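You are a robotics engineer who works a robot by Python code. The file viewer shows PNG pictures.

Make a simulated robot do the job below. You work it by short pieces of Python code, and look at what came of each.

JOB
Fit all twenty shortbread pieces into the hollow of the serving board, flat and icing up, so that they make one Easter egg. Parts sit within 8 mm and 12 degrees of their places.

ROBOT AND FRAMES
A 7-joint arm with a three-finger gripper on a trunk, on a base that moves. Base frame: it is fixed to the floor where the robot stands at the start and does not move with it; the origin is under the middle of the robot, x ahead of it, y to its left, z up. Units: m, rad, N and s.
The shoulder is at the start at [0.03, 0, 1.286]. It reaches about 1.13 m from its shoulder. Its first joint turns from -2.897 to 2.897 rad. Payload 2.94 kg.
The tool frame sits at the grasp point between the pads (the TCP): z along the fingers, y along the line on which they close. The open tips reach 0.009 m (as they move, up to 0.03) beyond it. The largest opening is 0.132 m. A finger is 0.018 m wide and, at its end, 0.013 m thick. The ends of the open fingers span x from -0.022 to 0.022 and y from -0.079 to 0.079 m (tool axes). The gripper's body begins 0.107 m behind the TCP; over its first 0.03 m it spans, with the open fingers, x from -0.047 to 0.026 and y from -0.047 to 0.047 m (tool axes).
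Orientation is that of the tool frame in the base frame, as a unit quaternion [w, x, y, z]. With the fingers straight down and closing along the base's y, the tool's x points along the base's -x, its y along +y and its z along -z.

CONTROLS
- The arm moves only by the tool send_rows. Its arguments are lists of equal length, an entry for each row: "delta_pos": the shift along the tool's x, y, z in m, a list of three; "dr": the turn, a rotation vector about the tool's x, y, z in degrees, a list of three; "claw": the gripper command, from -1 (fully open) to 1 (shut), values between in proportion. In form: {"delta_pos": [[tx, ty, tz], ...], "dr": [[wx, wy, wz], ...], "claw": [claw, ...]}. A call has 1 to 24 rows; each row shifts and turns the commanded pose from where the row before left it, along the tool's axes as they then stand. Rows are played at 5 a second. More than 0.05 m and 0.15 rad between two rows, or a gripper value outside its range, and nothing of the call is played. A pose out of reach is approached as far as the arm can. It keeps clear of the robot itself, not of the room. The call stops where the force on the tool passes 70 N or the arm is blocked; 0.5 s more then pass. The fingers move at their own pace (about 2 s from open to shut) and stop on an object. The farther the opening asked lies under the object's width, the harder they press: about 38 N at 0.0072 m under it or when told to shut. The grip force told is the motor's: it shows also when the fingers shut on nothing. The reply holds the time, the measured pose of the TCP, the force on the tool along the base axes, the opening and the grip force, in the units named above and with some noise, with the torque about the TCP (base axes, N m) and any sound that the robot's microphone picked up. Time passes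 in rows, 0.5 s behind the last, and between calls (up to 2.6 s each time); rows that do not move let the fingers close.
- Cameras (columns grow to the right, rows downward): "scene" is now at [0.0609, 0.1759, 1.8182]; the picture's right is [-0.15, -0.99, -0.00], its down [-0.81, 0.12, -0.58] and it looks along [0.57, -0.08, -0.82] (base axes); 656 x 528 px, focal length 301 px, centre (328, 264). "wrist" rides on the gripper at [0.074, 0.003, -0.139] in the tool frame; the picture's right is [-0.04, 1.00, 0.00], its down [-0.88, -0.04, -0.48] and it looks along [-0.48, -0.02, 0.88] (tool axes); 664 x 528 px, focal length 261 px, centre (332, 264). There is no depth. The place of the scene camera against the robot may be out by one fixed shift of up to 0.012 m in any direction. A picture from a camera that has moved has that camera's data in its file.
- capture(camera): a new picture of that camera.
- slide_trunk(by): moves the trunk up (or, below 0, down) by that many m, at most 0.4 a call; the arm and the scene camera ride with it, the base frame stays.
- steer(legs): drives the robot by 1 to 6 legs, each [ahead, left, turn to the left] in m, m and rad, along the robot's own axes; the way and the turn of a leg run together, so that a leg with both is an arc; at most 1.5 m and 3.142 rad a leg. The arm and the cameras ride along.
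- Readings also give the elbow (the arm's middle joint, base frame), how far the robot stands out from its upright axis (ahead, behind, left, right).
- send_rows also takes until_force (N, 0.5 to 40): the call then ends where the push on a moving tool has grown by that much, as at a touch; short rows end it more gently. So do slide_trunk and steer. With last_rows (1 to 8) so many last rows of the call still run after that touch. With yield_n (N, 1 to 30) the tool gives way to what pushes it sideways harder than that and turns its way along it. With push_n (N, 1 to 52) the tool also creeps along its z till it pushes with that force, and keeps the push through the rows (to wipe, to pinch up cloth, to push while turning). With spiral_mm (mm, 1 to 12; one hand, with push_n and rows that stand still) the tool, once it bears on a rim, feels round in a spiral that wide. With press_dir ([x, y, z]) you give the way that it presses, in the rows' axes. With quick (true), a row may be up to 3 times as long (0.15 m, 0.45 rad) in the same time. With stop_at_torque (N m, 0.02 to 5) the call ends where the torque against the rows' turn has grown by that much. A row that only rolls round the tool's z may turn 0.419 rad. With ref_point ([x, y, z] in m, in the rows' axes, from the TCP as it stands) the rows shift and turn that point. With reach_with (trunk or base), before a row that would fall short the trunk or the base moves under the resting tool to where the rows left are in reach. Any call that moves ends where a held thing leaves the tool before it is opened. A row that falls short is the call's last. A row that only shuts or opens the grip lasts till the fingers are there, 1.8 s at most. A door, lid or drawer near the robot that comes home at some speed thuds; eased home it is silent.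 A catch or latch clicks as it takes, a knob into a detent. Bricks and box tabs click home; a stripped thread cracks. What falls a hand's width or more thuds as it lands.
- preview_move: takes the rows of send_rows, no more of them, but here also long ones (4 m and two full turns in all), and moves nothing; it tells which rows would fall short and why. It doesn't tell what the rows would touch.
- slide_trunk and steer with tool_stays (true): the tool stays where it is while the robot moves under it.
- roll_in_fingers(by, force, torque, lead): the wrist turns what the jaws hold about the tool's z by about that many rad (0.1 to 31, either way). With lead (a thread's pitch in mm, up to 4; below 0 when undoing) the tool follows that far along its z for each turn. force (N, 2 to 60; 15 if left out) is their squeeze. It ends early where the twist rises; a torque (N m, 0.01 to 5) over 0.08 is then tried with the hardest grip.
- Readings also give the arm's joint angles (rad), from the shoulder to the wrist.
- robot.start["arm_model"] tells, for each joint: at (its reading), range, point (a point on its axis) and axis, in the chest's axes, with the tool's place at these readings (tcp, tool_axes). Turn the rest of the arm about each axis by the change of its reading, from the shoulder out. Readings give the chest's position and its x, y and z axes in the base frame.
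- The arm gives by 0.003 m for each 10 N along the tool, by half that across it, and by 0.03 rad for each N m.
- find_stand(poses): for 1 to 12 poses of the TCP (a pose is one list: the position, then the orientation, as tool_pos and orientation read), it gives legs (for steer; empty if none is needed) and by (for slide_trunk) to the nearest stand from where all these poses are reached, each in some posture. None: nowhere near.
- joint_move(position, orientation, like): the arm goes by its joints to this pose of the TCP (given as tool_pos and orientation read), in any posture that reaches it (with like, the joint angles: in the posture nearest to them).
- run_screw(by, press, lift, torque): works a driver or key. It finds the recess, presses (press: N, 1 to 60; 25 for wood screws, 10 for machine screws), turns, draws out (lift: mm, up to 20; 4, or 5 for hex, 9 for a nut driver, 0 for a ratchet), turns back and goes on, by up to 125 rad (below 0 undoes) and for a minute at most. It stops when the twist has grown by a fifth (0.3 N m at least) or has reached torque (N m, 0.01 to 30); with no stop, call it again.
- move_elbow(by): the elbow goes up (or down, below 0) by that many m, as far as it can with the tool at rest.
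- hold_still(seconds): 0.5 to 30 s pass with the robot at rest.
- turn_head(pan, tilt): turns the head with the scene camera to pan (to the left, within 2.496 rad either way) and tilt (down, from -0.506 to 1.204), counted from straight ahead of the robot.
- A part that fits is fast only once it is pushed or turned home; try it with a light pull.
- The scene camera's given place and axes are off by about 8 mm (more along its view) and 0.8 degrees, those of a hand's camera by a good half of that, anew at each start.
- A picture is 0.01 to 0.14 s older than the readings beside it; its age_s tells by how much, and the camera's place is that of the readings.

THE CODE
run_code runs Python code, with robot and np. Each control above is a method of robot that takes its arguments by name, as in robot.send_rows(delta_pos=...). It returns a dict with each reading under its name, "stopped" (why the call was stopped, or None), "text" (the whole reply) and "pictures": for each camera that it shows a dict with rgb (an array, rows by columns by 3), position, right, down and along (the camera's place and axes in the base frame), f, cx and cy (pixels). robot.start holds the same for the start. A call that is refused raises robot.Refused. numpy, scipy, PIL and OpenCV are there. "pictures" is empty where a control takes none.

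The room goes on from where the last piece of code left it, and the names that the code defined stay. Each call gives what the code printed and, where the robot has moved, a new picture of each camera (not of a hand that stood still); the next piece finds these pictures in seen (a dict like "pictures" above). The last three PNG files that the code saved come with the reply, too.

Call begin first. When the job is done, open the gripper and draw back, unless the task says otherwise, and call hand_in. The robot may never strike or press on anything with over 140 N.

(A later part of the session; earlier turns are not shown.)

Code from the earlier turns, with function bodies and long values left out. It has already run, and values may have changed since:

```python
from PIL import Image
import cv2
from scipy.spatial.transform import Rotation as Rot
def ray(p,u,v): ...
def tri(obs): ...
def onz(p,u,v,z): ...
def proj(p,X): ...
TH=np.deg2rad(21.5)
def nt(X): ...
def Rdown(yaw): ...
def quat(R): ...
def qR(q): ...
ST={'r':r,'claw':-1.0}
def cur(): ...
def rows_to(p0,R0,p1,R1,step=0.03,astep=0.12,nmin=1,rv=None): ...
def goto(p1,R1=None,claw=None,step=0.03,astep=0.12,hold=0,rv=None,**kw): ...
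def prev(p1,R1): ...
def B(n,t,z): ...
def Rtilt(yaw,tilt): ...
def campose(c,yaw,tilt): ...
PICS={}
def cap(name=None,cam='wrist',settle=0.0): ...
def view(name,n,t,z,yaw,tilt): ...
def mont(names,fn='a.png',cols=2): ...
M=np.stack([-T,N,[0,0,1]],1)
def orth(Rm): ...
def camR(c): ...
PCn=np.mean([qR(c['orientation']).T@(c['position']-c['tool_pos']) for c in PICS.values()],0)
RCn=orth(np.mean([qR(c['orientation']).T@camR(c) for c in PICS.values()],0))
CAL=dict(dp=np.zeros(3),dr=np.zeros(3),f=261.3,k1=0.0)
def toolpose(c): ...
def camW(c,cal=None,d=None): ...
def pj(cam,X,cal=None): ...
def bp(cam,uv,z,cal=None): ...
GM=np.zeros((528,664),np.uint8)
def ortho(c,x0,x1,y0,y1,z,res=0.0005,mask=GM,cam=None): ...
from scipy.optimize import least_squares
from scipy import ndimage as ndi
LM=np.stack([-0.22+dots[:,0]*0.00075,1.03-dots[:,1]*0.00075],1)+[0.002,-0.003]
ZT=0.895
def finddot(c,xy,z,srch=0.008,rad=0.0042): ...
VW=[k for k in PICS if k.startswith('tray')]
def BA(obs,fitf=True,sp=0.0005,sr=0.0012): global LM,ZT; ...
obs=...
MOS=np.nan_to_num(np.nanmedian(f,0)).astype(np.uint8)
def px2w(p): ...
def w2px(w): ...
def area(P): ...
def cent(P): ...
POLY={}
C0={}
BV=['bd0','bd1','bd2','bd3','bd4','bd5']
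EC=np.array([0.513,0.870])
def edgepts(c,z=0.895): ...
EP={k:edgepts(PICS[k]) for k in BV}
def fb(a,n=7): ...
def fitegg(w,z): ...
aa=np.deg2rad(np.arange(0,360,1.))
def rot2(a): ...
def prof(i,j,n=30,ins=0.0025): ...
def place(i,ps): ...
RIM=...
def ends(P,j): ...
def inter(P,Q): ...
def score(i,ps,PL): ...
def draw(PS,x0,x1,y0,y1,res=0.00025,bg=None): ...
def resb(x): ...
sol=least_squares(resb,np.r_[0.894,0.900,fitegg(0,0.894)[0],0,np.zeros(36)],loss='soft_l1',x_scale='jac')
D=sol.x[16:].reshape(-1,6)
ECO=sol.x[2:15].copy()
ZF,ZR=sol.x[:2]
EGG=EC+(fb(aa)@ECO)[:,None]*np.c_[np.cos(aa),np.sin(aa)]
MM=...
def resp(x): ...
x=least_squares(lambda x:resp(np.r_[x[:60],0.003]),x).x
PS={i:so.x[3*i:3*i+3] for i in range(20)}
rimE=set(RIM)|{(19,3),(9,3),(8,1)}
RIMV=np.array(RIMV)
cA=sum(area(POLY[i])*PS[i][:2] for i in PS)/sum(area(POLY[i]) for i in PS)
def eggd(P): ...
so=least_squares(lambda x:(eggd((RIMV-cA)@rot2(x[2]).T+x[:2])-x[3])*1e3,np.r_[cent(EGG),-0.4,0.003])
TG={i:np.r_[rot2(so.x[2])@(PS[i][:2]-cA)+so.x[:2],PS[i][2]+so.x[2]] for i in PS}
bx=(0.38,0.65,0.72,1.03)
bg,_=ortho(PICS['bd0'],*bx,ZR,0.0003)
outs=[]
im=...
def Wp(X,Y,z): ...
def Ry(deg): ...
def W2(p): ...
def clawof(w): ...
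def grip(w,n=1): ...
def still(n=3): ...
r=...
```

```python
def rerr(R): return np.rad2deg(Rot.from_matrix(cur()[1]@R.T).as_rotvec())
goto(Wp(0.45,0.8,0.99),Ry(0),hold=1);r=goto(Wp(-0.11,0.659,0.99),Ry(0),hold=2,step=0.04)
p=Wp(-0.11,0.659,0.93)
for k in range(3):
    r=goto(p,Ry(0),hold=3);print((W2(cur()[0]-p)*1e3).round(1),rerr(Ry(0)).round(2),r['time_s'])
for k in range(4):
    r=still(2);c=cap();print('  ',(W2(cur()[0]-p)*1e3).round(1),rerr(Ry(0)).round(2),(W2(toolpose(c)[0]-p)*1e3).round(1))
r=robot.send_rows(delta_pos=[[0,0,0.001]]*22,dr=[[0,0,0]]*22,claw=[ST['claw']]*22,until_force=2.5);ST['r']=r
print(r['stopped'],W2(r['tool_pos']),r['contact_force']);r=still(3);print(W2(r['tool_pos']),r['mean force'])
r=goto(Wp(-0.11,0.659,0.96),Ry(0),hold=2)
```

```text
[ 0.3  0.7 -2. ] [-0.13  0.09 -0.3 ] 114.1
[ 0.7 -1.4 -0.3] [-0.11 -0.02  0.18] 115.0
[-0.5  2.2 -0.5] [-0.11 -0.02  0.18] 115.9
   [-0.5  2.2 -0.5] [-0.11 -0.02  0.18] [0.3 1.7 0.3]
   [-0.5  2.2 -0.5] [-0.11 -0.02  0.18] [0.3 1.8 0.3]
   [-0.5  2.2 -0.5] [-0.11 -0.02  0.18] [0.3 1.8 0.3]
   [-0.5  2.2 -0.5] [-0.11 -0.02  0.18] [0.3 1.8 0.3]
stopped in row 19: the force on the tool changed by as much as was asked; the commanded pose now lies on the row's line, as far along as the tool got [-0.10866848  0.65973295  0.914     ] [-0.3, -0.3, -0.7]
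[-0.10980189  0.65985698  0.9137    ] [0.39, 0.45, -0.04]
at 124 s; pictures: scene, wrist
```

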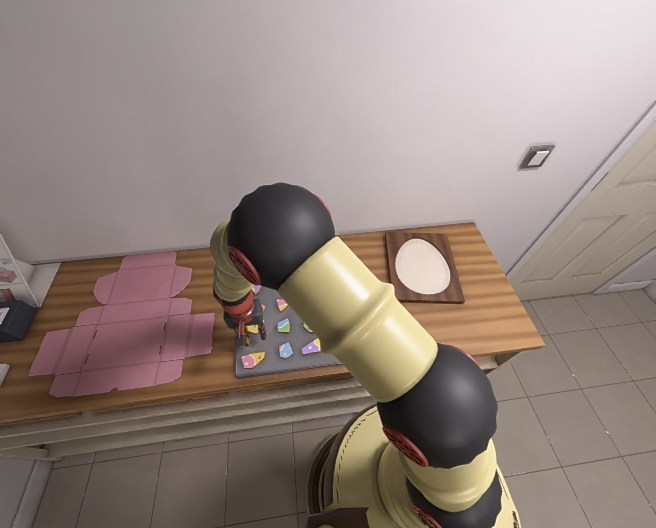

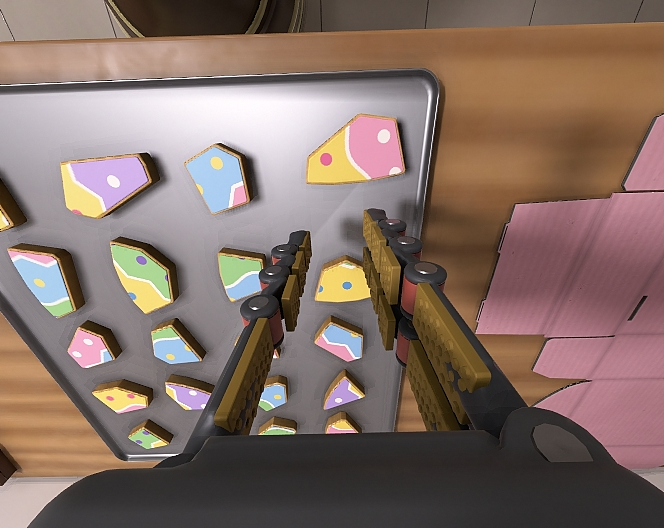

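```python
def toolpose(c):
    Rt=camR(c)@RCn.T;return c['position']-Rt@PCn,Rt
old=dict(CAL),ZT,LM.copy()
e=BA(obs,fitf=False,sp=0.0004,sr=0.0008)
print((np.array([PICS[k]['adj'] for k in VW])*1e3).round(2))
print('LM shift',((LM-old[2]).mean(0)*1e3).round(2),(LM-old[2]).std(0)*1e3)
for k in BV: PICS[k].pop('adj',None)
sol=least_squares(resb,np.r_[0.894,0.900,fitegg(0,0.894)[0],0,np.zeros(36)],loss='soft_l1',x_scale='jac')
print(sol.x[:2],sol.x[15],np.median(abs(sol.fun))*0.6);D=sol.x[16:].reshape(-1,6);print((D*1e3).round(1))
for k in ('touch66','touch50','touch35'): print(W2(toolpose(PICS[k])[0]))
```

```text
175 rms 0.04597250859922917 0.02728683131364562 {'dp': array([-0.00419495, -0.00368053,  0.00570064]), 'dr': array([ 0.01011423,  0.00075943, -0.00223021]), 'f': np.float64(261.29999805133633), 'k1': np.float64(-2.5047309859458372e-09)} 0.8949215981800861 sd [0.0003 0.0002 0.0007 0.0004 0.0004 0.0011 0.001  0.     0.0008] adj [0.0005 0.0004 0.0005 0.0004 0.0004 0.0004]
[[ 0.16 -0.09  0.81 -0.44 -0.33 -0.47]
 [-0.33  0.4   1.17  0.47  0.21  0.23]
 [ 0.52 -0.09 -0.15 -0.18 -0.14  0.26]
 [-0.48 -0.01  0.11 -0.65  0.43  0.06]
 [-0.14  0.23 -0.26  0.55 -0.1  -0.63]
 [ 0.98 -0.04 -0.65  0.15 -0.28  0.36]
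 [ 0.14 -0.84  0.27  0.12  0.7   0.86]
 [ 0.4   0.43 -0.31  0.33 -0.5   0.39]
 [-0.6   0.22 -0.05  0.25  0.62 -0.3 ]
 [-0.7   0.04  0.08 -0.23 -0.32 -0.59]
 [ 0.05  0.27 -0.06  0.13  0.19 -0.19]
 [-0.41 -0.83  0.22  0.55  0.12  0.06]
 [ 0.58 -0.07 -0.86 -0.38 -0.6   0.1 ]]
LM shift [ 0.22 -0.27] [0.28638076 0.24369109]
[0.8950039  0.90046917] 0.0017698189829202496 0.3070874380996667
[[-0.4  0.6 -0.7  0.2  0.2 -1.1]
 [ 0.2  0.5 -0.1  0.1 -0.2  0. ]
 [-0.9 -0.1  0.2  0.1  0.2  1.5]
 [ 0.4 -0.6 -0.2 -0.1 -0.2  0.4]
 [-0.3 -0.4  0.1  0.1  0.2 -0.2]
 [ 0.1 -0.1  0.9  0.1 -0.  -0.2]]
[0.51330821 0.8614174  0.92229645]
[0.50946155 0.86010808 0.92261542]
[0.50976605 0.85937103 0.92348934]
at 124 s; pictures: none, as the robot has not moved
```

```python
def toolpose(c):
    Rt=camR(c)@RCn.T;pt=c['position']-Rt@PCn
    if 'tool_pos' in c:
        Rt=orth(Rt+qR(c['orientation']));pt=(pt+np.array(c['tool_pos']))/2
    return pt,Rt
CAL.update(old[0]);ZT=old[1];LM=old[2];e=BA(obs,fitf=False,sp=0.0004,sr=0.0008)
def rectpts(rc,n=24):
    cx,cy,th,w,h=rc;Cn=np.array([[-w,-h],[w,-h],[w,h],[-w,h]])/2@rot2(th).T+[cx,cy];P=[];Nn=[]
    for j in range(4):
        a,b=Cn[j],Cn[(j+1)%4];u=(b-a)/np.linalg.norm(b-a)
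        for t in np.linspace(0.04,0.96,n):P.append(a+t*(b-a));Nn.append([u[1],-u[0]])
    return np.array(P),np.array(Nn),np.repeat(np.arange(4),n)
def rectobs(c,cam,rc,z,mask,srch=0.003):
    g=np.log(c['rgb'].astype(np.float32)+10);P,Nn,sd=rectpts(rc);out=[];ids=[]
    tt=np.arange(-srch-0.002,srch+0.002,0.0001)
    for p,nn,j in zip(P,Nn,sd):
        if (cam[0][:2]-p)@nn>-0.01: continue
        al=np.linspace(-0.003,0.003,5)[:,None,None]*np.array([-nn[1],nn[0]]);Q=p+tt[None,:,None]*nn+al
        uv=pj(cam,np.concatenate([Q,np.full(Q.shape[:2]+(1,),z)],-1))
        if ndi.map_coordinates(mask,[uv[...,1],uv[...,0]],order=0,cval=1).any():continue
        v=ndi.map_coordinates(g[...,1],[uv[...,1],uv[...,0]],order=1).mean(0);gr=ndi.gaussian_filter1d(v,4,order=1)
        k=20+np.argmax(gr[20:-20])
        if gr[k]<0.006 or v[k:k+20].mean()-v[:k-3].mean()<0.08: continue
        out.append(uv[2,k]);ids.append(j)
    return np.array(out).reshape(-1,2),np.array(ids,int)
def rectres(cam,uv,ids,rc,z):
    Q=(bp(cam,uv,z)[:,:2]-rc[:2])@rot2(rc[2])
    return np.choose(ids,[-Q[:,1]-rc[4]/2,Q[:,0]-rc[3]/2,Q[:,1]-rc[4]/2,-Q[:,0]-rc[3]/2])
RECT=np.array([0.5125,0.874,np.deg2rad(-10.7),0.25,0.313])
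for k in BV: PICS[k].pop('adj',None)
RO={k:rectobs(PICS[k],camW(PICS[k]),RECT,0.8997,GM,0.005) for k in BV};print([len(RO[k][1]) for k in BV])
def resb2(x):
    D=x[16:52].reshape(-1,6)
    return np.r_[resb(x[:52]),np.concatenate([rectres(camW(PICS[k],d=D[v]),*RO[k],x[52:57],x[57])/0.0003 for v,k in enumerate(BV)])]
sol=least_squares(resb2,np.r_[0.894,0.900,fitegg(0,0.894)[0],0,np.zeros(36),RECT,0.8997],loss='soft_l1',x_scale='jac')
print(sol.x[:2],sol.x[15],sol.x[52:],np.median(abs(sol.fun[-300:]))*0.3);D=sol.x[16:52].reshape(-1,6);print((D*1e3).round(1))
for v,k in enumerate(BV):PICS[k]['adj']=D[v]
RECT=sol.x[52:57];ZB=sol.x[57]
print('wall',bp(camW(PICS['bd0']),[(250,426),(480,421)],0.882),bp(camW(PICS['tray4']),[(250,412),(480,410)],0.882))
camT=(PCn+CAL['dp'],RCn@Rot.from_rotvec(CAL['dr']).as_matrix())
def z2(u,v,k): return (230+(u+.5)/4-.5,190+(v-k+.5)/4-.5)
print(bp(camT,[z2(222,172,0),z2(235,268,0),z2(633,78,0),z2(630,178,0),z2(624,230,0),z2(620,318,0)],0.0285).round(4))
print(bp(camT,[z2(321,728,560),z2(328,818,560),z2(536,638,560),z2(534,738,560),z2(533,792,560),z2(533,875,560)],0.029).round(4))
im,_=ortho(PICS['bd2'],0.34,0.70,0.68,1.07,ZR,0.0004);Image.fromarray(im).save('a.png')
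```

```text
175 rms 0.041725349726059686 0.022941688103742308 {'dp': array([-0.00419404, -0.00358697,  0.00550708]), 'dr': array([ 0.01037048,  0.00133031, -0.00412832]), 'f': np.float64(261.2999984444364), 'k1': np.float64(-5.579970379372764e-10)} 0.8953635496668028 sd [0.0002 0.0002 0.0006 0.0004 0.0004 0.0011 0.001  0.     0.0007] adj [0.0003 0.0003 0.0004 0.0002 0.0002 0.0007]
[60, 59, 58, 60, 63, 49]
[0.89412551 0.899601  ] 0.001781826859625716 [ 0.51209238  0.87385638 -0.18775427  0.25119819  0.31515309  0.89961412] 0.08748564929536573
[[ 0.1  0.4 -0.4  0.5  0.4 -0.2]
 [ 0.1  0.1 -0.   0.1  0.1 -0.1]
 [-1.5 -0.7 -0.2  4.7 -0.7  2.7]
 [ 0.4 -0.4 -0.1  0.  -0.6  0.8]
 [-0.8 -0.   0.2  0.5  0.2 -1.1]
 [ 0.   0.1  0.7  0.3 -0.1 -0.4]]
wall [[0.62869493 1.07454704 0.882     ]
 [0.37132876 1.07612312 0.882     ]] [[ 0.18707368  1.08163513  0.882     ]
 [-0.04247781  1.08627199  0.882     ]]
[[ 0.0086 -0.0338  0.0285]
 [-0.0091 -0.0337  0.0285]
 [ 0.0218  0.0331  0.0285]
 [ 0.0049  0.0336  0.0285]
 [-0.0045  0.0332  0.0285]
 [-0.0216  0.0334  0.0285]]
[[ 0.0085 -0.0174  0.029 ]
 [-0.008  -0.0175  0.029 ]
 [ 0.0223  0.0178  0.029 ]
 [ 0.0054  0.0178  0.029 ]
 [-0.0045  0.0178  0.029 ]
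 [-0.0207  0.018   0.029 ]]
at 124 s; pictures: a.png
```

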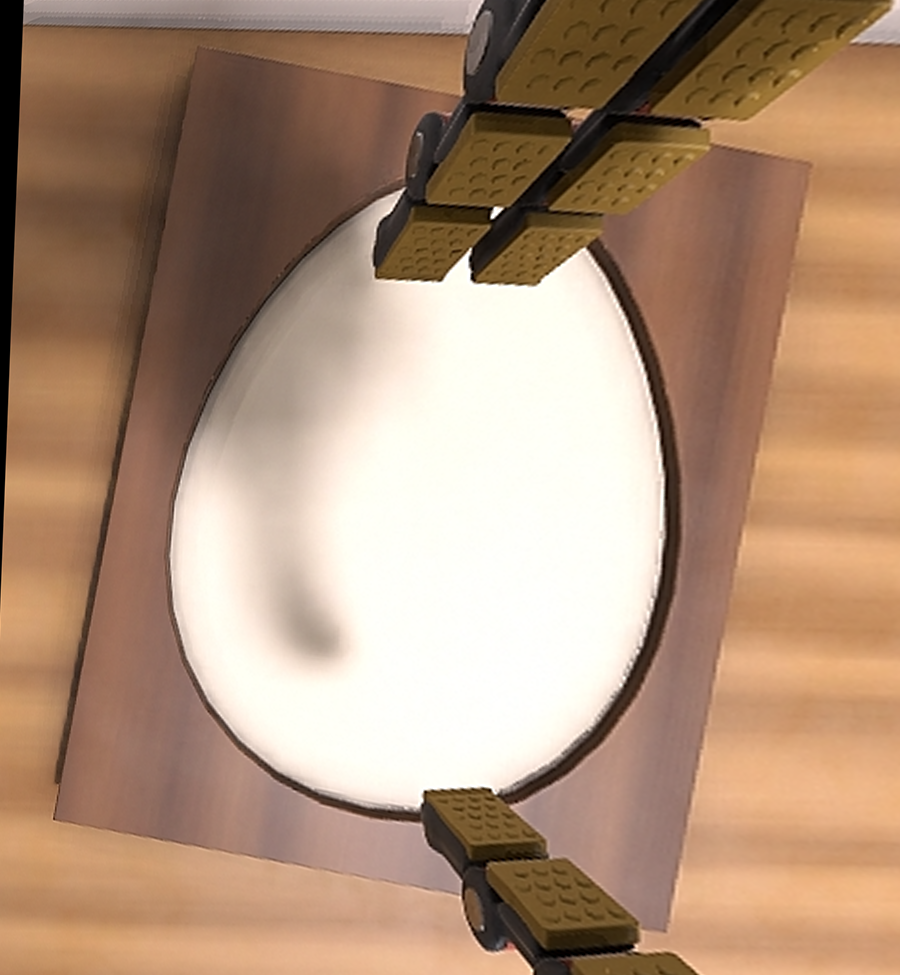

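```python
def rectobs(c,cam,rc,z,mask,srch=0.003):
    g=np.log(c['rgb'].astype(np.float32)+10);P,Nn,sd=rectpts(rc);out=[];ids=[]
    tt=np.arange(-srch-0.002,srch+0.002,0.0001)
    for p,nn,j in zip(P,Nn,sd):
        if (cam[0][:2]-p)@nn>-0.01: continue
        al=np.linspace(-0.003,0.003,5)[:,None,None]*np.array([-nn[1],nn[0]]);Q=p+tt[None,:,None]*nn+al
        uv=pj(cam,np.concatenate([Q,np.full(Q.shape[:2]+(1,),z)],-1))
        if ndi.map_coordinates(mask,[uv[...,1],uv[...,0]],order=0,cval=1).any():continue
        v=ndi.map_coordinates(g[...,1],[uv[...,1],uv[...,0]],order=1).mean(0);gr=ndi.gaussian_filter1d(v,4,order=1)
        k=20+np.argmax(gr[20:-20]);k2=10+np.argmin(gr[10:-10])
        if -gr[k2]>0.55*gr[k] and -gr[k2]>0.012 and k2<k+5:
            if v[:max(k2-8,1)].mean()-v[k2+5:k2+15].mean()<0.3: continue
            k=k2
        elif gr[k]<0.006 or v[k:k+20].mean()-v[:k-3].mean()<0.08: continue
        out.append(uv[2,k]);ids.append(j)
    return np.array(out).reshape(-1,2),np.array(ids,int)
for k in BV: PICS[k].pop('adj',None)
RO={k:rectobs(PICS[k],camW(PICS[k]),RECT,0.8997,GM,0.004) for k in BV};print([len(RO[k][1]) for k in BV])
sol=least_squares(resb2,np.r_[0.894,0.900,fitegg(0,0.894)[0],0,np.zeros(36),RECT,0.8997],loss='soft_l1',x_scale='jac')
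print(sol.x[:2],sol.x[15],sol.x[52:],np.median(abs(sol.fun[-300:]))*0.3);D=sol.x[16:52].reshape(-1,6);print((D*1e3).round(1))
for v,k in enumerate(BV):PICS[k]['adj']=D[v]
RECT=sol.x[52:57];ZB=sol.x[57];ZF,ZR=sol.x[:2];ECO=sol.x[2:15].copy()
EGG=EC+(fb(aa)@ECO)[:,None]*np.c_[np.cos(aa),np.sin(aa)]
def resp2(x):
    Ps=x[:60].reshape(20,3);o=list(resp(x[:61])[:-3])
    for (i,j) in sorted(rimE):
        P=place(i,Ps[i]);o+=list((eggd(np.array(ends(P,j)))-0.8*x[60])/0.0008)
    return np.array(o)
so=least_squares(resp2,np.r_[np.array([TG[i] for i in range(20)]).ravel(),0.0024]);print('gap',so.x[60],so.fun.std())
TG0=TG;TG={i:so.x[3*i:3*i+3] for i in range(20)}
print(max(np.linalg.norm(TG[i][:2]-TG0[i][:2]) for i in TG),max(abs(TG[i][2]-TG0[i][2]) for i in TG))
def pdist(P,Q):
    best=-1
    for A_,B_ in ((P,Q),(Q,P)):
        d=np.roll(A_,-1,0)-A_;nn=np.c_[d[:,1],-d[:,0]]/np.linalg.norm(d,axis=1)[:,None]
        best=max(best,((B_@nn.T).min(0)-(A_*nn).sum(1)).max())
    return best
print({i:(round(min(pdist(place(i,TG[i]),place(k,TG[k])) for k in TG if k!=i)*1e3,1),round(eggd(place(i,TG[i])).min()*1e3,1)) for i in TG})
```

```text
[62, 56, 68, 55, 56, 45]
[0.89447498 0.90000701] 0.001732489503419826 [ 0.5124661   0.87375478 -0.18814919  0.24958996  0.3134178   0.90079332] 0.09880289848755025
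[[ 0.1  0.2 -0.6  0.3  0.3 -0.2]
 [ 0.2  0.1 -0.1 -0.  -0.9 -0.2]
 [-1.2  0.1  0.1  0.4  0.3  0.1]
 [ 0.6 -0.3 -0.2 -0.  -0.6  0.7]
 [-0.9 -0.1  0.1  0.3  0.2 -1.3]
 [-0.1 -0.1  0.7 -0.   0.2  0.3]]
gap 0.00220754895045984 0.7144925050388534
0.0012494826008693592 0.014127770240128346
{0: (np.float64(0.2), np.float64(42.7)), 1: (np.float64(0.4), np.float64(37.3)), 2: (np.float64(1.8), np.float64(1.4)), 3: (np.float64(1.8), np.float64(20.1)), 4: (np.float64(2.0), np.float64(1.2)), 5: (np.float64(0.4), np.float64(40.5)), 6: (np.float64(1.9), np.float64(0.4)), 7: (np.float64(1.1), np.float64(21.8)), 8: (np.float64(1.3), np.float64(1.2)), 9: (np.float64(1.1), np.float64(1.1)), 10: (np.float64(1.8), np.float64(28.6)), 11: (np.float64(1.3), np.float64(39.2)), 12: (np.float64(1.8), np.float64(0.0)), 13: (np.float64(1.2), np.float64(1.4)), 14: (np.float64(2.1), np.float64(1.3)), 15: (np.float64(2.1), np.float64(1.4)), 16: (np.float64(1.7), np.float64(0.9)), 17: (np.float64(1.6), np.float64(70.4)), 18: (np.float64(0.2), np.float64(1.6)), 19: (np.float64(1.1), np.float64(1.4))}
at 124 s; pictures: none, as the robot has not moved
```

```python
def axes(psi):
    a=np.deg2rad(psi);return np.array([np.sin(a),-np.cos(a)]),np.array([-np.cos(a),-np.sin(a)])
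def extent(Q,u0,u1,sg):
    # farthest point of polygon Q (u,v) along sg*v within u0..u1 -> v, ua, ub, slope angle
    pts=[]
    for k in range(len(Q)):
        a,b=Q[k],Q[(k+1)%len(Q)]
        if u0<=a[0]<=u1: pts.append((sg*a[1],a[0],0.))
        for u in (u0,u1):
            if (a[0]-u)*(b[0]-u)<0:
                sl=(b[1]-a[1])/(b[0]-a[0]);pts.append((sg*(a[1]+sl*(u-a[0])),u,np.degrees(np.arctan(sg*sl))))
    if not pts: return None
    m=max(pts);near=[p[1] for p in pts if p[0]>m[0]-0.0005]
    return m[0],min(near),max(near),m[2]
def evalg(i,psi,s):
    ux,vy=axes(psi);Q=np.c_[POLY[i]@ux-s,POLY[i]@vy]
    a=extent(Q,-0.0215,-0.0045,1);b=extent(Q,0.0045,0.0215,1);c=extent(Q,-0.0085,0.0085,-1)
    if a is None or b is None or abs(a[0]-b[0])>0.0008: return None
    lo,hi=a[1],b[2];marg=min(c[2]-lo,hi-c[1])
    return dict(i=i,psi=psi,s=s,w=max(a[0],b[0])+c[0],v=(max(a[0],b[0])-c[0])/2,al=abs(c[3]),ad=max(abs(a[3]),abs(b[3])),marg=marg,u3=(c[1]+c[2])/2,lo=lo,hi=hi)
def feet(g,ps,op=0.003,mg=0.001):
    ux,vy=axes(g['psi']);h=g['w']/2;out=[]
    for (u,v0,v1) in ((0.022+mg,h,h+0.013+op+mg),(0.009+mg,-h-0.013-op-mg,-h)):
        F=np.array([g['s']*ux+g['v']*vy+uu*ux+vv*vy for uu,vv in ((-u,v0),(u,v0),(u,v1),(-u,v1))])
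        if area(F)<0:F=F[::-1]
        out.append(F@rot2(ps[2]).T+ps[:2])
    return out
def wrap(a): return (a+180)%360-180
def yawopts(g,ps0=None):
    i=g['i'];p0=np.r_[C0[i],0] if ps0 is None else ps0
    a=wrap(g['psi']+np.degrees(p0[2]));b=wrap(g['psi']+np.degrees(TG[i][2])+25)-25
    def okk(psi,xy):
        q7=-np.deg2rad(psi)+np.arctan2(-(xy[0]-0.23),xy[1]-0.24)
        return abs(q7)<2.85 and xy[1]+axes(psi)[0][1]*0.095+0.035<1.06
    return (a,b) if okk(a,p0[:2]) and okk(b,TG[i][:2]) else None
GR={}
for i in POLY:
    L=[];P=POLY[i]
    for j in range(len(P)):
        d=P[(j+1)%len(P)]-P[j]
        if np.linalg.norm(d)<0.015: continue
        nn=np.array([d[1],-d[0]]);psi=np.degrees(np.arctan2(-nn[1],-nn[0]))
        for s_ in np.arange(-0.014,0.0141,0.001):
            gs=[evalg(i,psi,s_+e_) for e_ in (0,-0.0015,0.0015)]
            if None in gs: continue
            g=gs[0];g['al']=max(x['al'] for x in gs);g['ad']=max(x['ad'] for x in gs);g['marg']=min(x['marg'] for x in gs);g['e']=j
            if g['al']>21 or g['marg']<0.004 or g['w']>0.075 or g['ad']>8: continue
            g['cost']=g['al']/10+max(0,0.009-g['marg'])*300+(abs(s_+g['u3'])/0.008)**2*0.6+abs(s_)*20+max(0,g['w']-0.055)*50
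            g['blk']=frozenset(k for k in POLY if k!=i and any(pdist(F,place(k,TG[k]))<0 for F in feet(g,TG[i])))
            g['yaw']=yawopts(g)
            L.append(g)
    best={}
    for g in L:
        key=(g['e'],g['blk'])
        if key not in best or g['cost']<best[key]['cost']:best[key]=g
    GR[i]=sorted(best.values(),key=lambda g:g['cost'])
    seen_e=set();o=[]
    for g in GR[i]:
        if g['e'] in seen_e: continue
        seen_e.add(g['e']);o.append('e%d c%.1f w%d a%d %s%s'%(g['e'],g['cost'],g['w']*1e3,g['al'],sorted(g['blk']),'' if g['yaw'] else ' NOYAW'))
    print(i,' | '.join(o))
```

```text
0 e0 c0.7 w49 a0 [8, 9, 11, 17, 19] | e1 c0.9 w40 a7 [9, 17, 19] | e5 c0.9 w40 a7 [5, 11, 17, 19] NOYAW | e4 c1.4 w48 a4 [7, 9, 11, 17, 19] NOYAW
1 e1 c0.0 w51 a0 [5, 10, 12, 14, 17] | e3 c0.0 w49 a0 [3, 5, 10, 12, 14, 17] NOYAW | e2 c0.4 w44 a0 [3, 10, 12, 14, 17] | e5 c1.2 w45 a0 [3, 5, 10, 12, 14] NOYAW
2 e3 c0.3 w57 a0 [5, 12, 13] | e4 c1.4 w33 a11 [3, 12] NOYAW | e2 c3.9 w35 a11 [3, 5]
3 e3 c0.4 w35 a2 [1, 2, 12] NOYAW | e1 c0.4 w35 a2 [1, 2, 12] NOYAW | e2 c1.9 w44 a0 [1, 2, 5, 12, 13] | e0 c2.0 w40 a18 [1, 5, 12, 17]
4 e5 c0.8 w54 a0 [18, 19] | e1 c2.0 w38 a0 [18, 19] NOYAW | e0 c2.2 w38 a0 [18, 19] NOYAW | e4 c4.2 w42 a0 [18, 19]
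5 e5 c0.1 w48 a0 [0, 1, 3, 8, 13] | e3 c0.3 w49 a0 [0, 1, 2, 3, 8] NOYAW | e1 c1.1 w39 a9 [0, 13, 17] | e4 c1.1 w39 a9 [8, 13, 17] NOYAW
6 e1 c1.1 w43 a0 [7, 18] | e5 c2.1 w40 a19 [18] NOYAW | e2 c2.3 w43 a0 [7, 18] | e4 c2.8 w47 a17 [7, 16, 18] NOYAW
7 e0 c0.0 w50 a0 [6, 11, 16, 18] | e3 c0.2 w42 a1 [6, 11] | e1 c0.2 w42 a1 [6, 11, 18] | e2 c0.4 w54 a0 [0, 11, 16, 18, 19] NOYAW | e4 c0.6 w62 a0 [0, 6, 11, 16, 18, 19]
8 e1 c0.2 w54 a0 [0, 5, 17] | e4 c0.4 w50 a0 [5, 9, 13] | e3 c0.6 w58 a0 [0, 5, 9, 13, 17] | e0 c0.9 w36 a7 [5, 9, 13] | e2 c0.9 w36 a7 [9, 13]
9 e0 c0.2 w44 a0 [0, 8, 19] | e2 c0.4 w46 a0 [0, 8, 19] | e3 c0.8 w41 a0 [0, 8]
10 e4 c0.0 w42 a0 [1, 15, 17] | e3 c1.2 w52 a0 [11, 14, 15, 17] | e0 c2.5 w51 a14 [1, 11, 14, 15]
11 e5 c0.0 w44 a0 [0, 7, 10, 16, 17] | e1 c0.1 w42 a0 [7, 10, 16, 17] | e0 c0.9 w58 a0 [0, 7, 15, 16, 17] | e2 c2.1 w44 a10 [7, 10, 15, 16, 17] NOYAW
12 e4 c0.0 w42 a0 [1, 3] | e2 c2.1 w64 a0 [1, 2, 14] | e1 c3.3 w42 a18 [1, 3, 14]
13 e4 c0.0 w38 a0 [2, 3, 5, 8] | e3 c0.2 w48 a0 [2, 5, 8] | e0 c0.8 w50 a0 [2, 3, 5, 8] | e1 c2.0 w38 a4 [3, 5] NOYAW | e2 c2.2 w37 a9 [5, 8] NOYAW
14 e7 c0.6 w44 a4 [1, 10, 12] | e6 c1.9 w70 a0 [1, 12, 15] | e3 c2.4 w45 a0 [1, 10] | e4 c3.4 w43 a19 [1] NOYAW
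15 e6 c0.9 w35 a7 [10, 14] NOYAW | e1 c0.9 w71 a0 [11, 14, 16] | e2 c2.5 w36 a7 [10] NOYAW | e3 c3.2 w34 a16 [10] NOYAW
16 e5 c0.3 w43 a0 [7, 11] | e4 c0.9 w43 a0 [7, 11] | e6 c1.5 w71 a0 [6, 10, 11, 15] | e0 c2.6 w42 a13 [7, 10, 11, 15]
17 e0 c0.6 w51 a0 [0, 1, 5, 8, 10, 11] | e3 c1.0 w42 a8 [0, 1, 5, 11] | e1 c1.0 w42 a8 [0, 1, 3, 5, 10] | e2 c1.4 w38 a11 [0, 5, 8, 11] NOYAW | e4 c1.4 w38 a11 [0, 5, 11]
18 e4 c1.5 w40 a0 [4, 6, 7, 19] NOYAW | e0 c3.7 w41 a0 [4, 6, 7, 19]
19 e1 c0.1 w48 a0 [0, 4, 9] | e4 c0.4 w40 a0 [0, 4, 9, 18] | e2 c0.9 w41 a0 [0, 4, 8, 9, 18]
at 124 s; pictures: none, as the robot has not moved
```

```python
def chroma(rgb):
    g=rgb.astype(np.float32)+8;return g/g.sum(-1,keepdims=True)
MC=chroma(MOS);TPL={}
def inside(P,Q):
    d=np.roll(P,-1,0)-P;nn=np.c_[d[:,1],-d[:,0]]/np.linalg.norm(d,axis=1)[:,None]
    return -((Q@nn.T)-(P*nn).sum(1)).max(1)
MB={sg:cv2.GaussianBlur(MC,(0,0),sg) for sg in (0.6,5)}
for i in POLY:
    G=np.mgrid[-0.045:0.045:0.0006,-0.045:0.045:0.0006].reshape(2,-1).T;di=inside(POLY[i],G);G=G[di>0.0017];di=di[di>0.0017]
    uv=w2px(G+C0[i]);TPL[i]=(G,di,{sg:np.stack([ndi.map_coordinates(MB[sg][...,c],[uv[:,1],uv[:,0]],order=1) for c in range(3)],-1) for sg in MB})
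def fmask(w):
    if w>0.1: return GM
    m=np.zeros((528,664),np.uint8);h=w/2
    cv2.fillPoly(m,[np.array([(0,528),(20,500),(60,470),(150,455),(185,445),(205,428),(500,422),(510,402),(560,402),(612,455),(664,480),(664,528)])],1)
    for sg,u in ((1,0.0235),(-1,0.0105)):
        for bx_ in ([(h-0.0005,0.030),(h+0.014,0.030),(h-0.0005,0.01),(h+0.017,0.01)],[(h-0.0005,0.012),(h+0.019,0.012),(h-0.0005,-0.04),(h+0.023,-0.04)],[(h-0.001,-0.03),(h+0.023,-0.03),(0.022,-0.1),(0.055,-0.1)]):
            P=np.array([(x,sg*y,z) for x in (-u,u) for y,z in bx_]);q=pj(camT,P)
            cv2.fillConvexPoly(m,cv2.convexHull(np.round(q).astype(np.int32)),1)
    return m
def feats(c):
    if 'ft' not in c:
        ch=chroma(c['rgb']);c['ft']={0.6:cv2.GaussianBlur(ch,(0,0),0.5),5:cv2.GaussianBlur(ch,(0,0),1.7)}
    return c['ft']
def samp(F,uv):
    return np.stack([ndi.map_coordinates(F[...,k],[uv[:,1],uv[:,0]],order=1,mode='nearest') for k in range(3)],-1)
def pts3(G,x):
    Rm=Rot.from_rotvec([x[4],x[5],0]).as_matrix()@Rot.from_euler('z',x[2]).as_matrix()
    return G@Rm[:,:2].T+[x[0],x[1],x[3]]
def fitpiece(c,cam,i,ps,z,mask,dof=3,search=0.0,sang=0):
    G,di,Tm=TPL[i];F=feats(c);x=np.r_[ps,z,0,0]
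    def vis(x,sel):
        uv=pj(cam,pts3(G,x));return sel&(ndi.map_coordinates(mask,[uv[:,1],uv[:,0]],order=0,cval=1)==0)
    def err(x,m,sg):
        I=samp(F[sg],pj(cam,pts3(G[m],x)));Tt=Tm[sg][m];I=I-I.mean(0);Tt=Tt-Tt.mean(0)
        return (I/(np.sqrt((I**2).mean())+1e-6)-Tt/np.sqrt((Tt**2).mean())).ravel()
    m=vis(x,di>0.003)
    if m.sum()<0.45*(di>0.003).sum(): return None
    if search:
        ms=m&(np.arange(len(m))%5==0);best=None
        for da in np.deg2rad(np.arange(-sang,sang+0.1,5)):
            for dx in np.arange(-search,search+1e-6,0.002):
                for dy in np.arange(-search,search+1e-6,0.002):
                    y=x+[dx,dy,da,0,0,0];e=(err(y,ms,5)**2).mean()
                    if best is None or e<best[0]:best=(e,y)
        x=best[1]
    sc=np.array([1e-3,1e-3,0.04,3e-3,0.1,0.1])
    for sg,sel,nd in ((5,di>0.003,3),(0.6,di>0,dof)):
        m=vis(x,sel)
        if m.sum()<200: return None
        for it in range(12):
            e=err(x,m,sg);J=np.stack([(err(x+np.eye(6)[k]*sc[k]*0.15,m,sg)-err(x-np.eye(6)[k]*sc[k]*0.15,m,sg))/0.3 for k in range(nd)],1)
            wt=1/np.sqrt(1+(e/0.4)**2);d=-np.linalg.solve((J.T*wt)@J+np.eye(nd)*1e-2,(J.T*wt)@e);d=np.clip(d,-1.5,1.5);x[:nd]+=d*sc[:nd]
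            if abs(d).max()<0.01:break
    return x,float(np.sqrt((err(x,m,0.6)**2).mean())),m.mean()
import time;t0=time.time()
for k in ('tray5','tray12'):
    c=PICS[k];o=[]
    for i in POLY:
        f_=fitpiece(c,camW(c),i,np.r_[C0[i]+[0.002,-0.001],0.05],ZT,GM,dof=6 if i%2 else 3)
        if f_: o.append((i,((f_[0][[0,1,3]]-np.r_[C0[i],ZT])*1e3).round(1).tolist(),np.degrees(f_[0][[2,4,5]]).round(1).tolist(),round(f_[1],2)))
    print(o)
print(time.time()-t0)
ims=[]
for k,w in (('touch66',0.066),('touch35',0.035)):
    im=PICS[k]['rgb'].copy();cs,_=cv2.findContours(fmask(w),cv2.RETR_LIST,cv2.CHAIN_APPROX_NONE);cv2.drawContours(im,cs,-1,(0,255,0),1);ims.append(im)
Image.fromarray(np.hstack(ims)).save('a.png')
# order by DP over subsets
n=20;Sx=np.arange(1<<n,dtype=np.int32);pc=np.zeros(1<<n,np.int8)
for i in range(n): pc+=(Sx>>i)&1
def gcost(g,drop): return g['cost']*(1.3 if drop else 1)+(1.2 if drop else 0)+(0 if g['yaw'] else 1.2)
CI=np.zeros((n,1<<n),np.float32)
for i in range(n):
    CI[i]=min(gcost(g,1) for g in GR[i])
    for g in GR[i]:
        b=sum(1<<k for k in g['blk']);CI[i]=np.where(Sx&b,CI[i],np.minimum(CI[i],gcost(g,0)))
V=np.full(1<<n,1e9,np.float32);V[0]=0;A_=np.zeros(1<<n,np.int8)
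for l in range(n):
    S_=Sx[pc==l]
    for i in range(n):
        s1=S_[(S_>>i)&1==0];t=s1|(1<<i);v=V[s1]+CI[i][s1];u=v<V[t];V[t[u]]=v[u];A_[t[u]]=i
t=(1<<n)-1;ORD=[]
while t: ORD.append(int(A_[t]));t^=1<<int(A_[t])
ORD=ORD[::-1];PLAN={}
for k,i in enumerate(ORD):
    g=min(GR[i],key=lambda g:gcost(g,bool(g['blk']&set(ORD[:k]))));PLAN[i]=g
    print(i,'e',g['e'],'c%.1f w%d a%d s%d'%(g['cost'],g['w']*1e3,g['al'],g['s']*1e3),'drop' if g['blk']&set(ORD[:k]) else 'set',np.round(g['yaw']) if g['yaw'] else None)
del CI,V,Sx,pc,A_
```

```text
[(0, [-0.2, 0.0, 0.0], [0.2, 0.0, 0.0], 0.09), (1, [-0.3, 2.0, -3.3], [-0.2, 0.8, -0.4], 0.18), (2, [0.0, 0.1, 0.0], [0.0, 0.0, 0.0], 0.13), (4, [-0.1, 0.0, 0.0], [-0.2, 0.0, 0.0], 0.09), (5, [-0.1, 0.4, -1.1], [-0.3, -0.6, -1.0], 0.09), (6, [0.0, -0.0, 0.0], [0.1, 0.0, 0.0], 0.08), (7, [0.8, 0.3, -1.2], [0.0, 0.1, -0.1], 0.1), (8, [-0.0, 0.0, 0.0], [-0.1, 0.0, 0.0], 0.05), (9, [-0.1, -0.1, -0.2], [0.0, -1.1, -0.4], 0.07), (10, [-0.0, -0.0, 0.0], [-0.0, 0.0, 0.0], 0.06), (11, [0.1, 0.0, -0.0], [-0.2, -0.7, 0.3], 0.13)]
[(1, [0.1, -0.4, 0.9], [-0.0, 0.1, 0.1], 0.1), (2, [0.0, 0.0, 0.0], [-0.0, 0.0, 0.0], 0.07), (3, [0.2, 0.2, -0.3], [0.0, -0.2, 0.3], 0.08), (4, [0.2, -0.0, 0.0], [-0.2, 0.0, 0.0], 0.09), (5, [-0.1, 0.1, 0.0], [-0.0, -0.8, -1.8], 0.06), (6, [-0.0, -0.0, 0.0], [0.0, 0.0, 0.0], 0.12), (8, [0.0, 0.0, 0.0], [-0.0, 0.0, 0.0], 0.05), (9, [-0.1, -0.3, -1.1], [-0.4, -1.3, 2.0], 0.08), (10, [-0.0, -0.0, 0.0], [-0.1, 0.0, 0.0], 0.12), (11, [2.7, -1.0, -4.0], [-0.2, -1.3, -0.3], 0.23), (12, [-0.0, 0.0, 0.0], [0.1, 0.0, 0.0], 0.06), (13, [-0.3, -3.6, -6.4], [-0.3, -1.9, 0.3], 0.07), (14, [0.0, -0.1, 0.0], [-0.0, 0.0, 0.0], 0.13), (15, [2.2, -1.8, -3.2], [-1.3, -1.4, 1.6], 0.15), (16, [-0.0, 0.0, 0.0], [0.0, 0.0, 0.0], 0.07), (18, [0.1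, -0.1, 0.0], [0.4, 0.0, 0.0], 0.13), (19, [0.2, -0.4, -0.4], [-0.2, 0.5, 0.7], 0.25)]
6.880737543106079
10 e 4 c0.0 w42 a0 s0 set [ 19. -25.]
15 e 1 c0.9 w71 a0 s0 set [  78. -113.]
18 e 4 c1.5 w40 a0 s-6 set None
16 e 5 c0.3 w43 a0 s-1 set [-81. -30.]
19 e 1 c0.1 w48 a0 s0 set [132.  39.]
14 e 7 c0.7 w44 a4 s-8 set [ -12. -163.]
9 e 3 c0.8 w41 a0 s-2 set [  13. -175.]
7 e 3 c0.2 w42 a1 s0 set [-75.  82.]
6 e 1 c1.1 w43 a0 s0 drop [ 55. -66.]
3 e 3 c0.4 w35 a2 s-7 set None
2 e 3 c0.3 w57 a0 s0 set [  79. -131.]
13 e 4 c0.1 w38 a0 s-4 set [ -2. -32.]
8 e 1 c0.2 w54 a0 s0 set [ 145. -190.]
17 e 3 c1.0 w42 a8 s-7 set [ -73. -132.]
4 e 5 c0.8 w54 a0 s-2 drop [32. 89.]
1 e 1 c0.0 w51 a0 s0 drop [  68. -124.]
12 e 4 c0.0 w42 a0 s0 drop [-84.  73.]
11 e 5 c0.0 w44 a0 s0 drop [ -1. 123.]
5 e 5 c0.1 w48 a0 s0 drop [  -3. -156.]
0 e 0 c0.7 w49 a0 s-5 drop [ -15. -184.]
at 124 s; pictures: a.png
```

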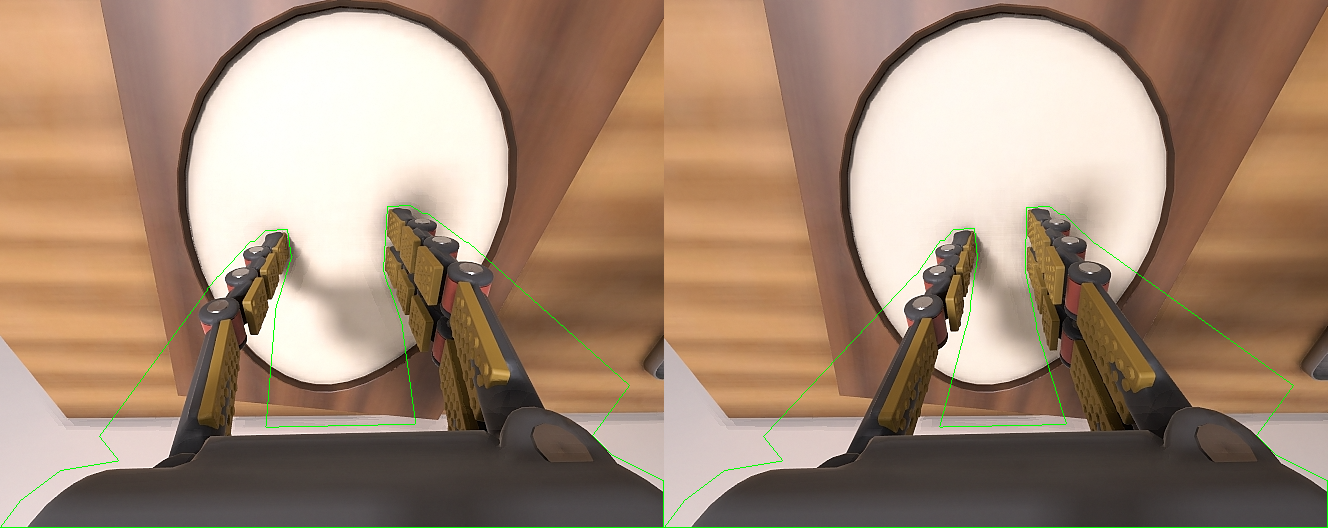

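```python
def fmask(w):
    if w>0.1: return GM
    m=np.zeros((528,664),np.uint8);h=w/2
    cv2.fillPoly(m,[np.array([(0,528),(20,500),(60,470),(150,455),(185,445),(205,428),(500,422),(510,402),(560,402),(612,455),(664,480),(664,528)])],1)
    for sg,u in ((1,0.0235),(-1,0.0105)):
        for bx_ in ([(h-0.0005,0.030),(h+0.014,0.030),(h-0.0005,0.01),(h+0.017,0.01)],[(h-0.0005,0.012),(h+0.019,0.012),(h-0.0005,-0.04),(h+0.023,-0.04)],[(h-0.001,-0.03),(h+0.023,-0.03),(0.026,-0.1),(0.044,-0.1)]):
            P=np.array([(x,sg*y,z) for x in (-u,u) for y,z in bx_]);q=pj(camT,P)
            cv2.fillConvexPoly(m,cv2.convexHull(np.round(q).astype(np.int32)),1)
    return m
RIMP={6,18,4,19,9,8,13,2,12,14,15,16}
def mkgrasps(i):
    L=[];P=POLY[i]
    for j in range(len(P)):
        d=P[(j+1)%len(P)]-P[j]
        if np.linalg.norm(d)<0.015: continue
        nn=np.array([d[1],-d[0]]);psi=np.degrees(np.arctan2(-nn[1],-nn[0]))
        for s_ in np.arange(-0.018,0.0181,0.001):
            gs=[evalg(i,psi,s_+e_) for e_ in (0,-0.0015,0.0015)]
            if None in gs: continue
            g=gs[0];g['al']=max(x['al'] for x in gs);g['ad']=max(x['ad'] for x in gs);g['marg']=min(x['marg'] for x in gs);g['e']=j
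            if g['al']>21 or g['marg']<0.004 or g['w']>0.075 or g['ad']>8: continue
            g['cost']=g['al']/10+max(0,0.009-g['marg'])*300+(abs(s_+g['u3'])/0.008)**2*0.3+abs(s_)*20+max(0,g['w']-0.055)*50
            g['blk']=frozenset(k for k in POLY if k!=i and any(pdist(F,place(k,TG[k]))<0 for F in feet(g,TG[i])))
            g['yaw']=yawopts(g);L.append(g)
    best={}
    for g in L:
        key=(g['e'],g['blk'])
        if key not in best or g['cost']<best[key]['cost']:best[key]=g
    return sorted(best.values(),key=lambda g:g['cost'])
GR={i:mkgrasps(i) for i in POLY}
def gcost(g,drop): return g['cost']*(1.3 if drop else 1)+((2.5 if g['i'] in RIMP else 0.8) if drop else 0)+(0 if g['yaw'] else 3)
def planorder(done=()):
    n=20;Sx=np.arange(1<<n,dtype=np.int32);pc=np.zeros(1<<n,np.int8)
    for i in range(n): pc+=(Sx>>i)&1
    CI=np.zeros((n,1<<n),np.float32)
    for i in range(n):
        CI[i]=min(gcost(g,1) for g in GR[i])
        for g in GR[i]:
            b=sum(1<<k for k in g['blk']);CI[i]=np.where(Sx&b,CI[i],np.minimum(CI[i],gcost(g,0)))
    t0=sum(1<<k for k in done)
    V=np.full(1<<n,1e9,np.float32);V[t0]=0;A_=np.zeros(1<<n,np.int8)
    for l in range(len(done),n):
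        S_=Sx[pc==l]
        for i in range(n):
            s1=S_[(S_>>i)&1==0];t=s1|(1<<i);v=V[s1]+CI[i][s1];u=v<V[t];V[t[u]]=v[u];A_[t[u]]=i
    t=(1<<n)-1;O=[]
    while t!=t0: O.append(int(A_[t]));t^=1<<int(A_[t])
    O=list(done)+O[::-1];PL={}
    for k,i in enumerate(O):
        if i in done: continue
        g=min(GR[i],key=lambda g:gcost(g,bool(g['blk']&set(O[:k]))));PL[i]=g
        print(i,'e',g['e'],'c%.1f w%d a%d s%d m%d'%(g['cost'],g['w']*1e3,g['al'],g['s']*1e3,g['marg']*1e3),'drop' if g['blk']&set(O[:k]) else 'set',np.round(g['yaw']) if g['yaw'] else None,sorted(g['blk']))
    return O,PL
ORD,PLAN=planorder()
im=draw(TG,*bx,0.0003)
for i,g in PLAN.items():
    for F in feet(g,TG[i],0,0):
        cv2.polylines(im,[np.round(np.c_[(F[:,0]-bx[0])/0.0003,(bx[3]-F[:,1])/0.0003]).astype(np.int32)],True,(255,0,0),1)
im2=MOS.copy()
for i,g in PLAN.items():
    for F in feet(g,np.r_[C0[i],0],0.007,0): cv2.polylines(im2,[np.round(w2px(F)).astype(np.int32)],True,(255,0,0),2)
Image.fromarray(cv2.resize(im2,None,fx=0.6,fy=0.6,interpolation=cv2.INTER_AREA)).save('a.png')
```

```text
18 e 0 c2.6 w41 a0 s10 m5 set [ 93. -32.] [4, 6, 7, 19]
19 e 1 c0.0 w48 a0 s0 m12 set [132.  39.] [0, 4, 9]
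10 e 4 c0.0 w42 a0 s0 m17 set [ 19. -25.] [1, 15, 17]
15 e 1 c0.9 w71 a0 s0 m16 set [  78. -113.] [11, 14, 16]
16 e 5 c0.1 w43 a0 s0 m9 set [-81. -30.] [7, 11]
7 e 3 c0.2 w42 a1 s0 m28 set [-75.  82.] [6, 11]
6 e 1 c1.0 w43 a0 s0 m5 drop [ 55. -66.] [7, 18]
2 e 3 c0.2 w57 a0 s0 m11 set [  79. -131.] [5, 12, 13]
14 e 7 c0.6 w44 a4 s-7 m11 set [ -12. -163.] [1, 12]
9 e 3 c0.4 w41 a0 s-1 m13 set [  13. -175.] [0, 8]
13 e 4 c0.1 w38 a0 s-2 m12 set [ -2. -32.] [5, 8]
8 e 1 c0.1 w54 a0 s0 m9 set [ 145. -190.] [0, 5, 17]
17 e 3 c1.0 w43 a8 s-5 m9 set [ -73. -132.] [0, 1, 5, 11]
12 e 4 c0.0 w42 a0 s0 m10 set [-84.  73.] [1, 3]
11 e 5 c0.0 w44 a0 s0 m13 drop [ -1. 123.] [0, 7, 10, 16, 17]
4 e 5 c0.5 w54 a0 s-1 m8 drop [32. 89.] [18, 19]
5 e 5 c0.0 w48 a0 s0 m14 drop [  -3. -156.] [0, 1, 3, 8, 13]
3 e 2 c1.2 w44 a0 s6 m7 drop [-73.  40.] [1, 2, 5, 12, 13]
1 e 1 c0.0 w51 a0 s0 m12 drop [  68. -124.] [5, 10, 12, 14, 17]
0 e 0 c0.5 w49 a0 s-4 m8 drop [ -15. -184.] [8, 9, 11, 17, 19]
at 124 s; pictures: a.png
```

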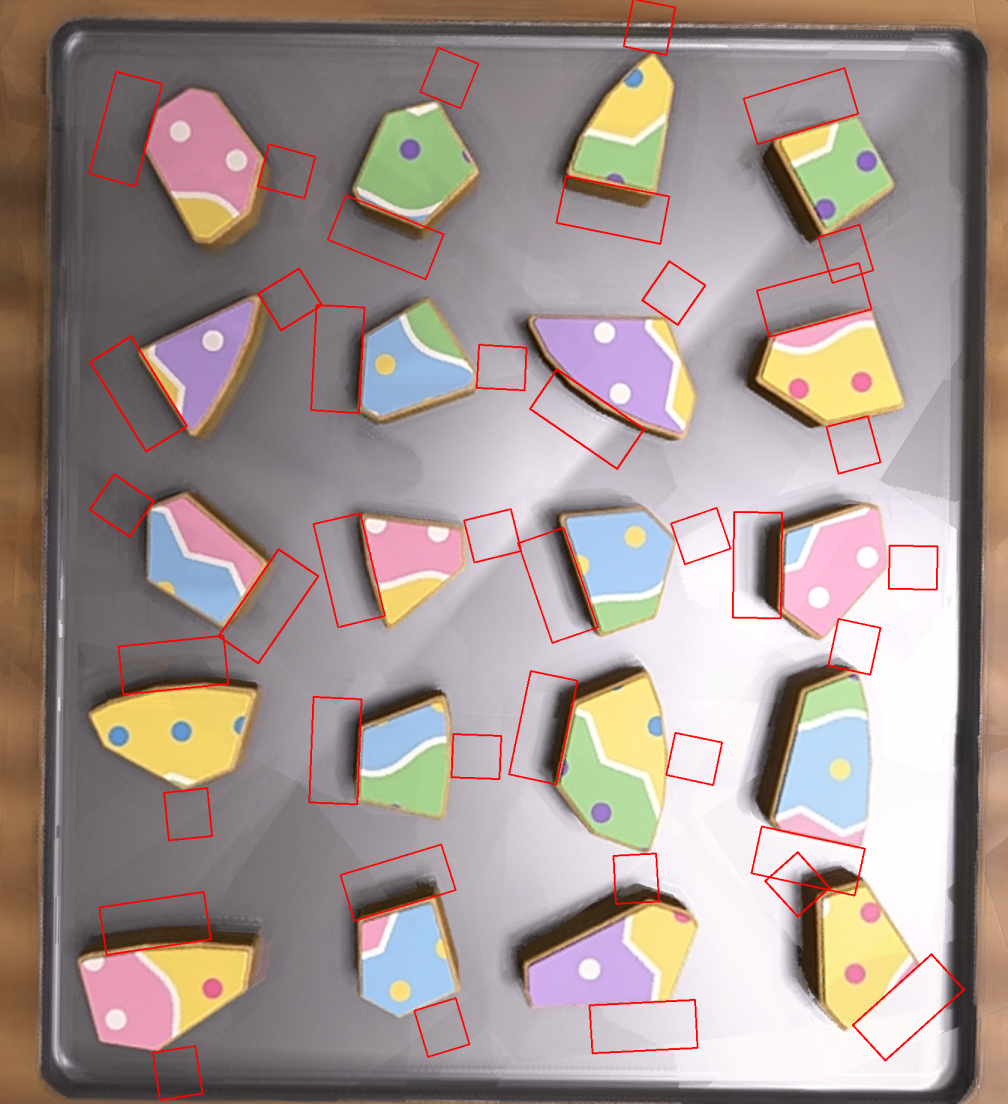

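```python
TIP=lambda w: float(np.interp(w,[0.035,0.05,0.066,0.085],[0.0291,0.0287,0.0280,0.0258]))
def psiof(R,near):
    y=(M.T@R)[:,1];return near+wrap(np.degrees(np.arctan2(-y[1],-y[0]))-near)
CM={}
def sync(c=None,gain=1.0):
    if c is None: c=look()
    p,R=toolpose(c);p=W2(p)
    if not CM: CM.update(p=p,R=R,psi=psiof(R,0));return c
    CM['p']=CM['p']+gain*(p-CM['p']);CM['R']=Rot.from_rotvec(gain*Rot.from_matrix(R@CM['R'].T).as_rotvec()).as_matrix()@CM['R'];CM['psi']=psiof(CM['R'],CM['psi'])
    return c
def look(name=None):
    r=ST['r'];c=cap(name);c['tool_pos']=r['tool_pos'];c['orientation']=r['orientation'];c['w']=r['grip_width'];c['mask']=fmask(r['grip_width']);return c
class Halt(Exception): pass
def mv(p,psi=None,w=None,step=0.04,astep=0.14,hold=2,tilt=0.0,soft=False,**kw):
    p=np.array(p,float);psi=CM['psi'] if psi is None else psi
    if w is not None: ST['claw']=clawof(w)
    R1=Rtilt(TH+np.deg2rad(psi),np.deg2rad(tilt));p0,R0=CM['p'],CM['R'];dpsi=np.deg2rad(psi-CM['psi'])
    rest=Rot.from_matrix((Rot.from_euler('z',dpsi).as_matrix()@R0).T@R1).as_rotvec()
    n=int(max(1,np.ceil(np.linalg.norm(p-p0)/step),np.ceil((abs(dpsi)+np.linalg.norm(rest))/astep)))
    ts=np.linspace(0,1,n+1)
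    if n>=5: ts=np.r_[0,np.cumsum(np.r_[0.5,np.ones(n-1),0.35,0.15])]/n
    Rs=[Rot.from_euler('z',dpsi*t).as_matrix()@R0@Rot.from_rotvec(rest*t).as_matrix() for t in ts]
    dp=[(Rs[k].T@M@(p-p0)*(ts[k+1]-ts[k])).tolist() for k in range(len(ts)-1)]+[[0,0,0]]*hold
    dr=[np.rad2deg(Rot.from_matrix(Rs[k].T@Rs[k+1]).as_rotvec()).tolist() for k in range(len(ts)-1)]+[[0,0,0]]*hold
    nb=int(np.ceil(len(dp)/24));sz=int(np.ceil(len(dp)/nb))
    for k in range(0,len(dp),sz):
        r=robot.send_rows(delta_pos=dp[k:k+sz],dr=dr[k:k+sz],claw=[ST['claw']]*len(dp[k:k+sz]),**kw);ST['r']=r
        if r['stopped']:
            r0=r;CM['psi']=psiof(qR(r['orientation']),psi if nb==1 and abs(dpsi)<1 else CM['psi']+np.degrees(dpsi)*(k+sz/2)/len(dp));still(2);sync()
            if soft: return r0
            raise Halt(r0['text'])
    CM.update(p=p,R=R1,psi=psi)
    e=np.linalg.norm(W2(r['tool_pos'])-p)
    if hold>=2 and e>0.008: raise Halt('far off %.4f\n'%e+r['text'])
    if 'sound' in r['text'] or 'hear' in r['text']: print('SOUND',r['text'])
    return r
still();sync()
def toolW(c):
    p,R=toolpose(c)
    if c.get('adj') is not None: p=p+c['adj'][:3];R=Rot.from_rotvec(c['adj'][3:]).as_matrix()@R
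    return W2(p),M.T@R
LOC={i:np.r_[C0[i],0.] for i in POLY};ZP={i:ZT for i in POLY}
def grasp_pose(g,ps,near):
    ux,vy=axes(g['psi']);return rot2(ps[2])@(g['s']*ux+g['v']*vy)+ps[:2],near+wrap(g['psi']+np.degrees(ps[2])-near)
def overlay(c,items,fn='a.png',zoom=4,box=(200,150,470,350)):
    im=cv2.resize(c['rgb'][box[1]:box[3],box[0]:box[2]],None,fx=zoom,fy=zoom,interpolation=cv2.INTER_CUBIC);cam=camW(c)
    for P,z,col in items:
        q=(pj(cam,np.c_[P,np.full(len(P),z)])-box[:2]+0.5)*zoom-0.5
        cv2.polylines(im,[np.round(q*16).astype(np.int32)],True,col,1,cv2.LINE_AA,4)
    if fn: Image.fromarray(im).save(fn)
    return im
ZTR=0.975
def approach(g,depth=0.0045,extra=0.012,psi=None):
    i=g['i'];xy,psi=grasp_pose(g,LOC[i],g['yaw'][0] if psi is None else psi);zg=ZP[i]-depth+TIP(g['w'])
    if CM['p'][2]<ZTR-0.012: mv([*CM['p'][:2],ZTR],hold=0)
    mv([*xy,ZTR],psi,w=g['w']+extra,hold=0)
    mv([*xy,zg+0.014],psi,hold=3,step=0.02);c=sync(gain=0.7)
    f_=fitpiece(c,camW(c),i,LOC[i],ZP[i],c['mask'],search=0.002);print('hover fit',((f_[0][:3]-LOC[i])*[1e3,1e3,57.3]).round(1),round(f_[1],2),round(f_[2],2))
    if f_[1]>0.45: raise Halt('bad fit')
    pt,Rt=toolW(c);xy2,psi2=grasp_pose(g,f_[0],psi)
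    r=mv([*(CM['p'][:2]+xy2-pt[:2]),zg],CM['psi']+psi2-psiof(M@Rt,psi),step=0.004,hold=3,until_force=4)
    c=look();f_=fitpiece(c,camW(c),i,f_[0][:3],ZP[i],c['mask']);pt,Rt=toolW(c);xy2,psi2=grasp_pose(g,f_[0],psi)
    print('down: off',((xy2-pt[:2])*1e3).round(1),round(psi2-psiof(M@Rt,psi),1),'z err',round((pt[2]-zg)*1e3,1),'fit',round(f_[1],2))
    ST['dn']=(c,f_[0],xy2-pt[:2],pt[2]-zg,zg)
    return c,f_[0]
g=PLAN[10];c,x=approach(g)
overlay(c,[(place(10,x[:3]),ZT,(255,0,0))])
# tray rim: section views
ims=[]
for z in (0.886,0.889,0.892,0.895):
    row=[]
    for k in ('tray1','tray9','tray11'):
        im,_=ortho(PICS[k],-0.19,-0.10,0.545,0.62,z,0.00025);row.append(im)
    ims.append(np.hstack(row))
Image.fromarray(np.vstack(ims)).save('b.png')
```

```text
hover fit [-0.7  0.9  0.2] 0.08 1.0
down: off [ 1.5 -1.3] 0.2 z err 0.7 fit 0.08
at 131 s; pictures: scene, wrist, a.png, b.png
```

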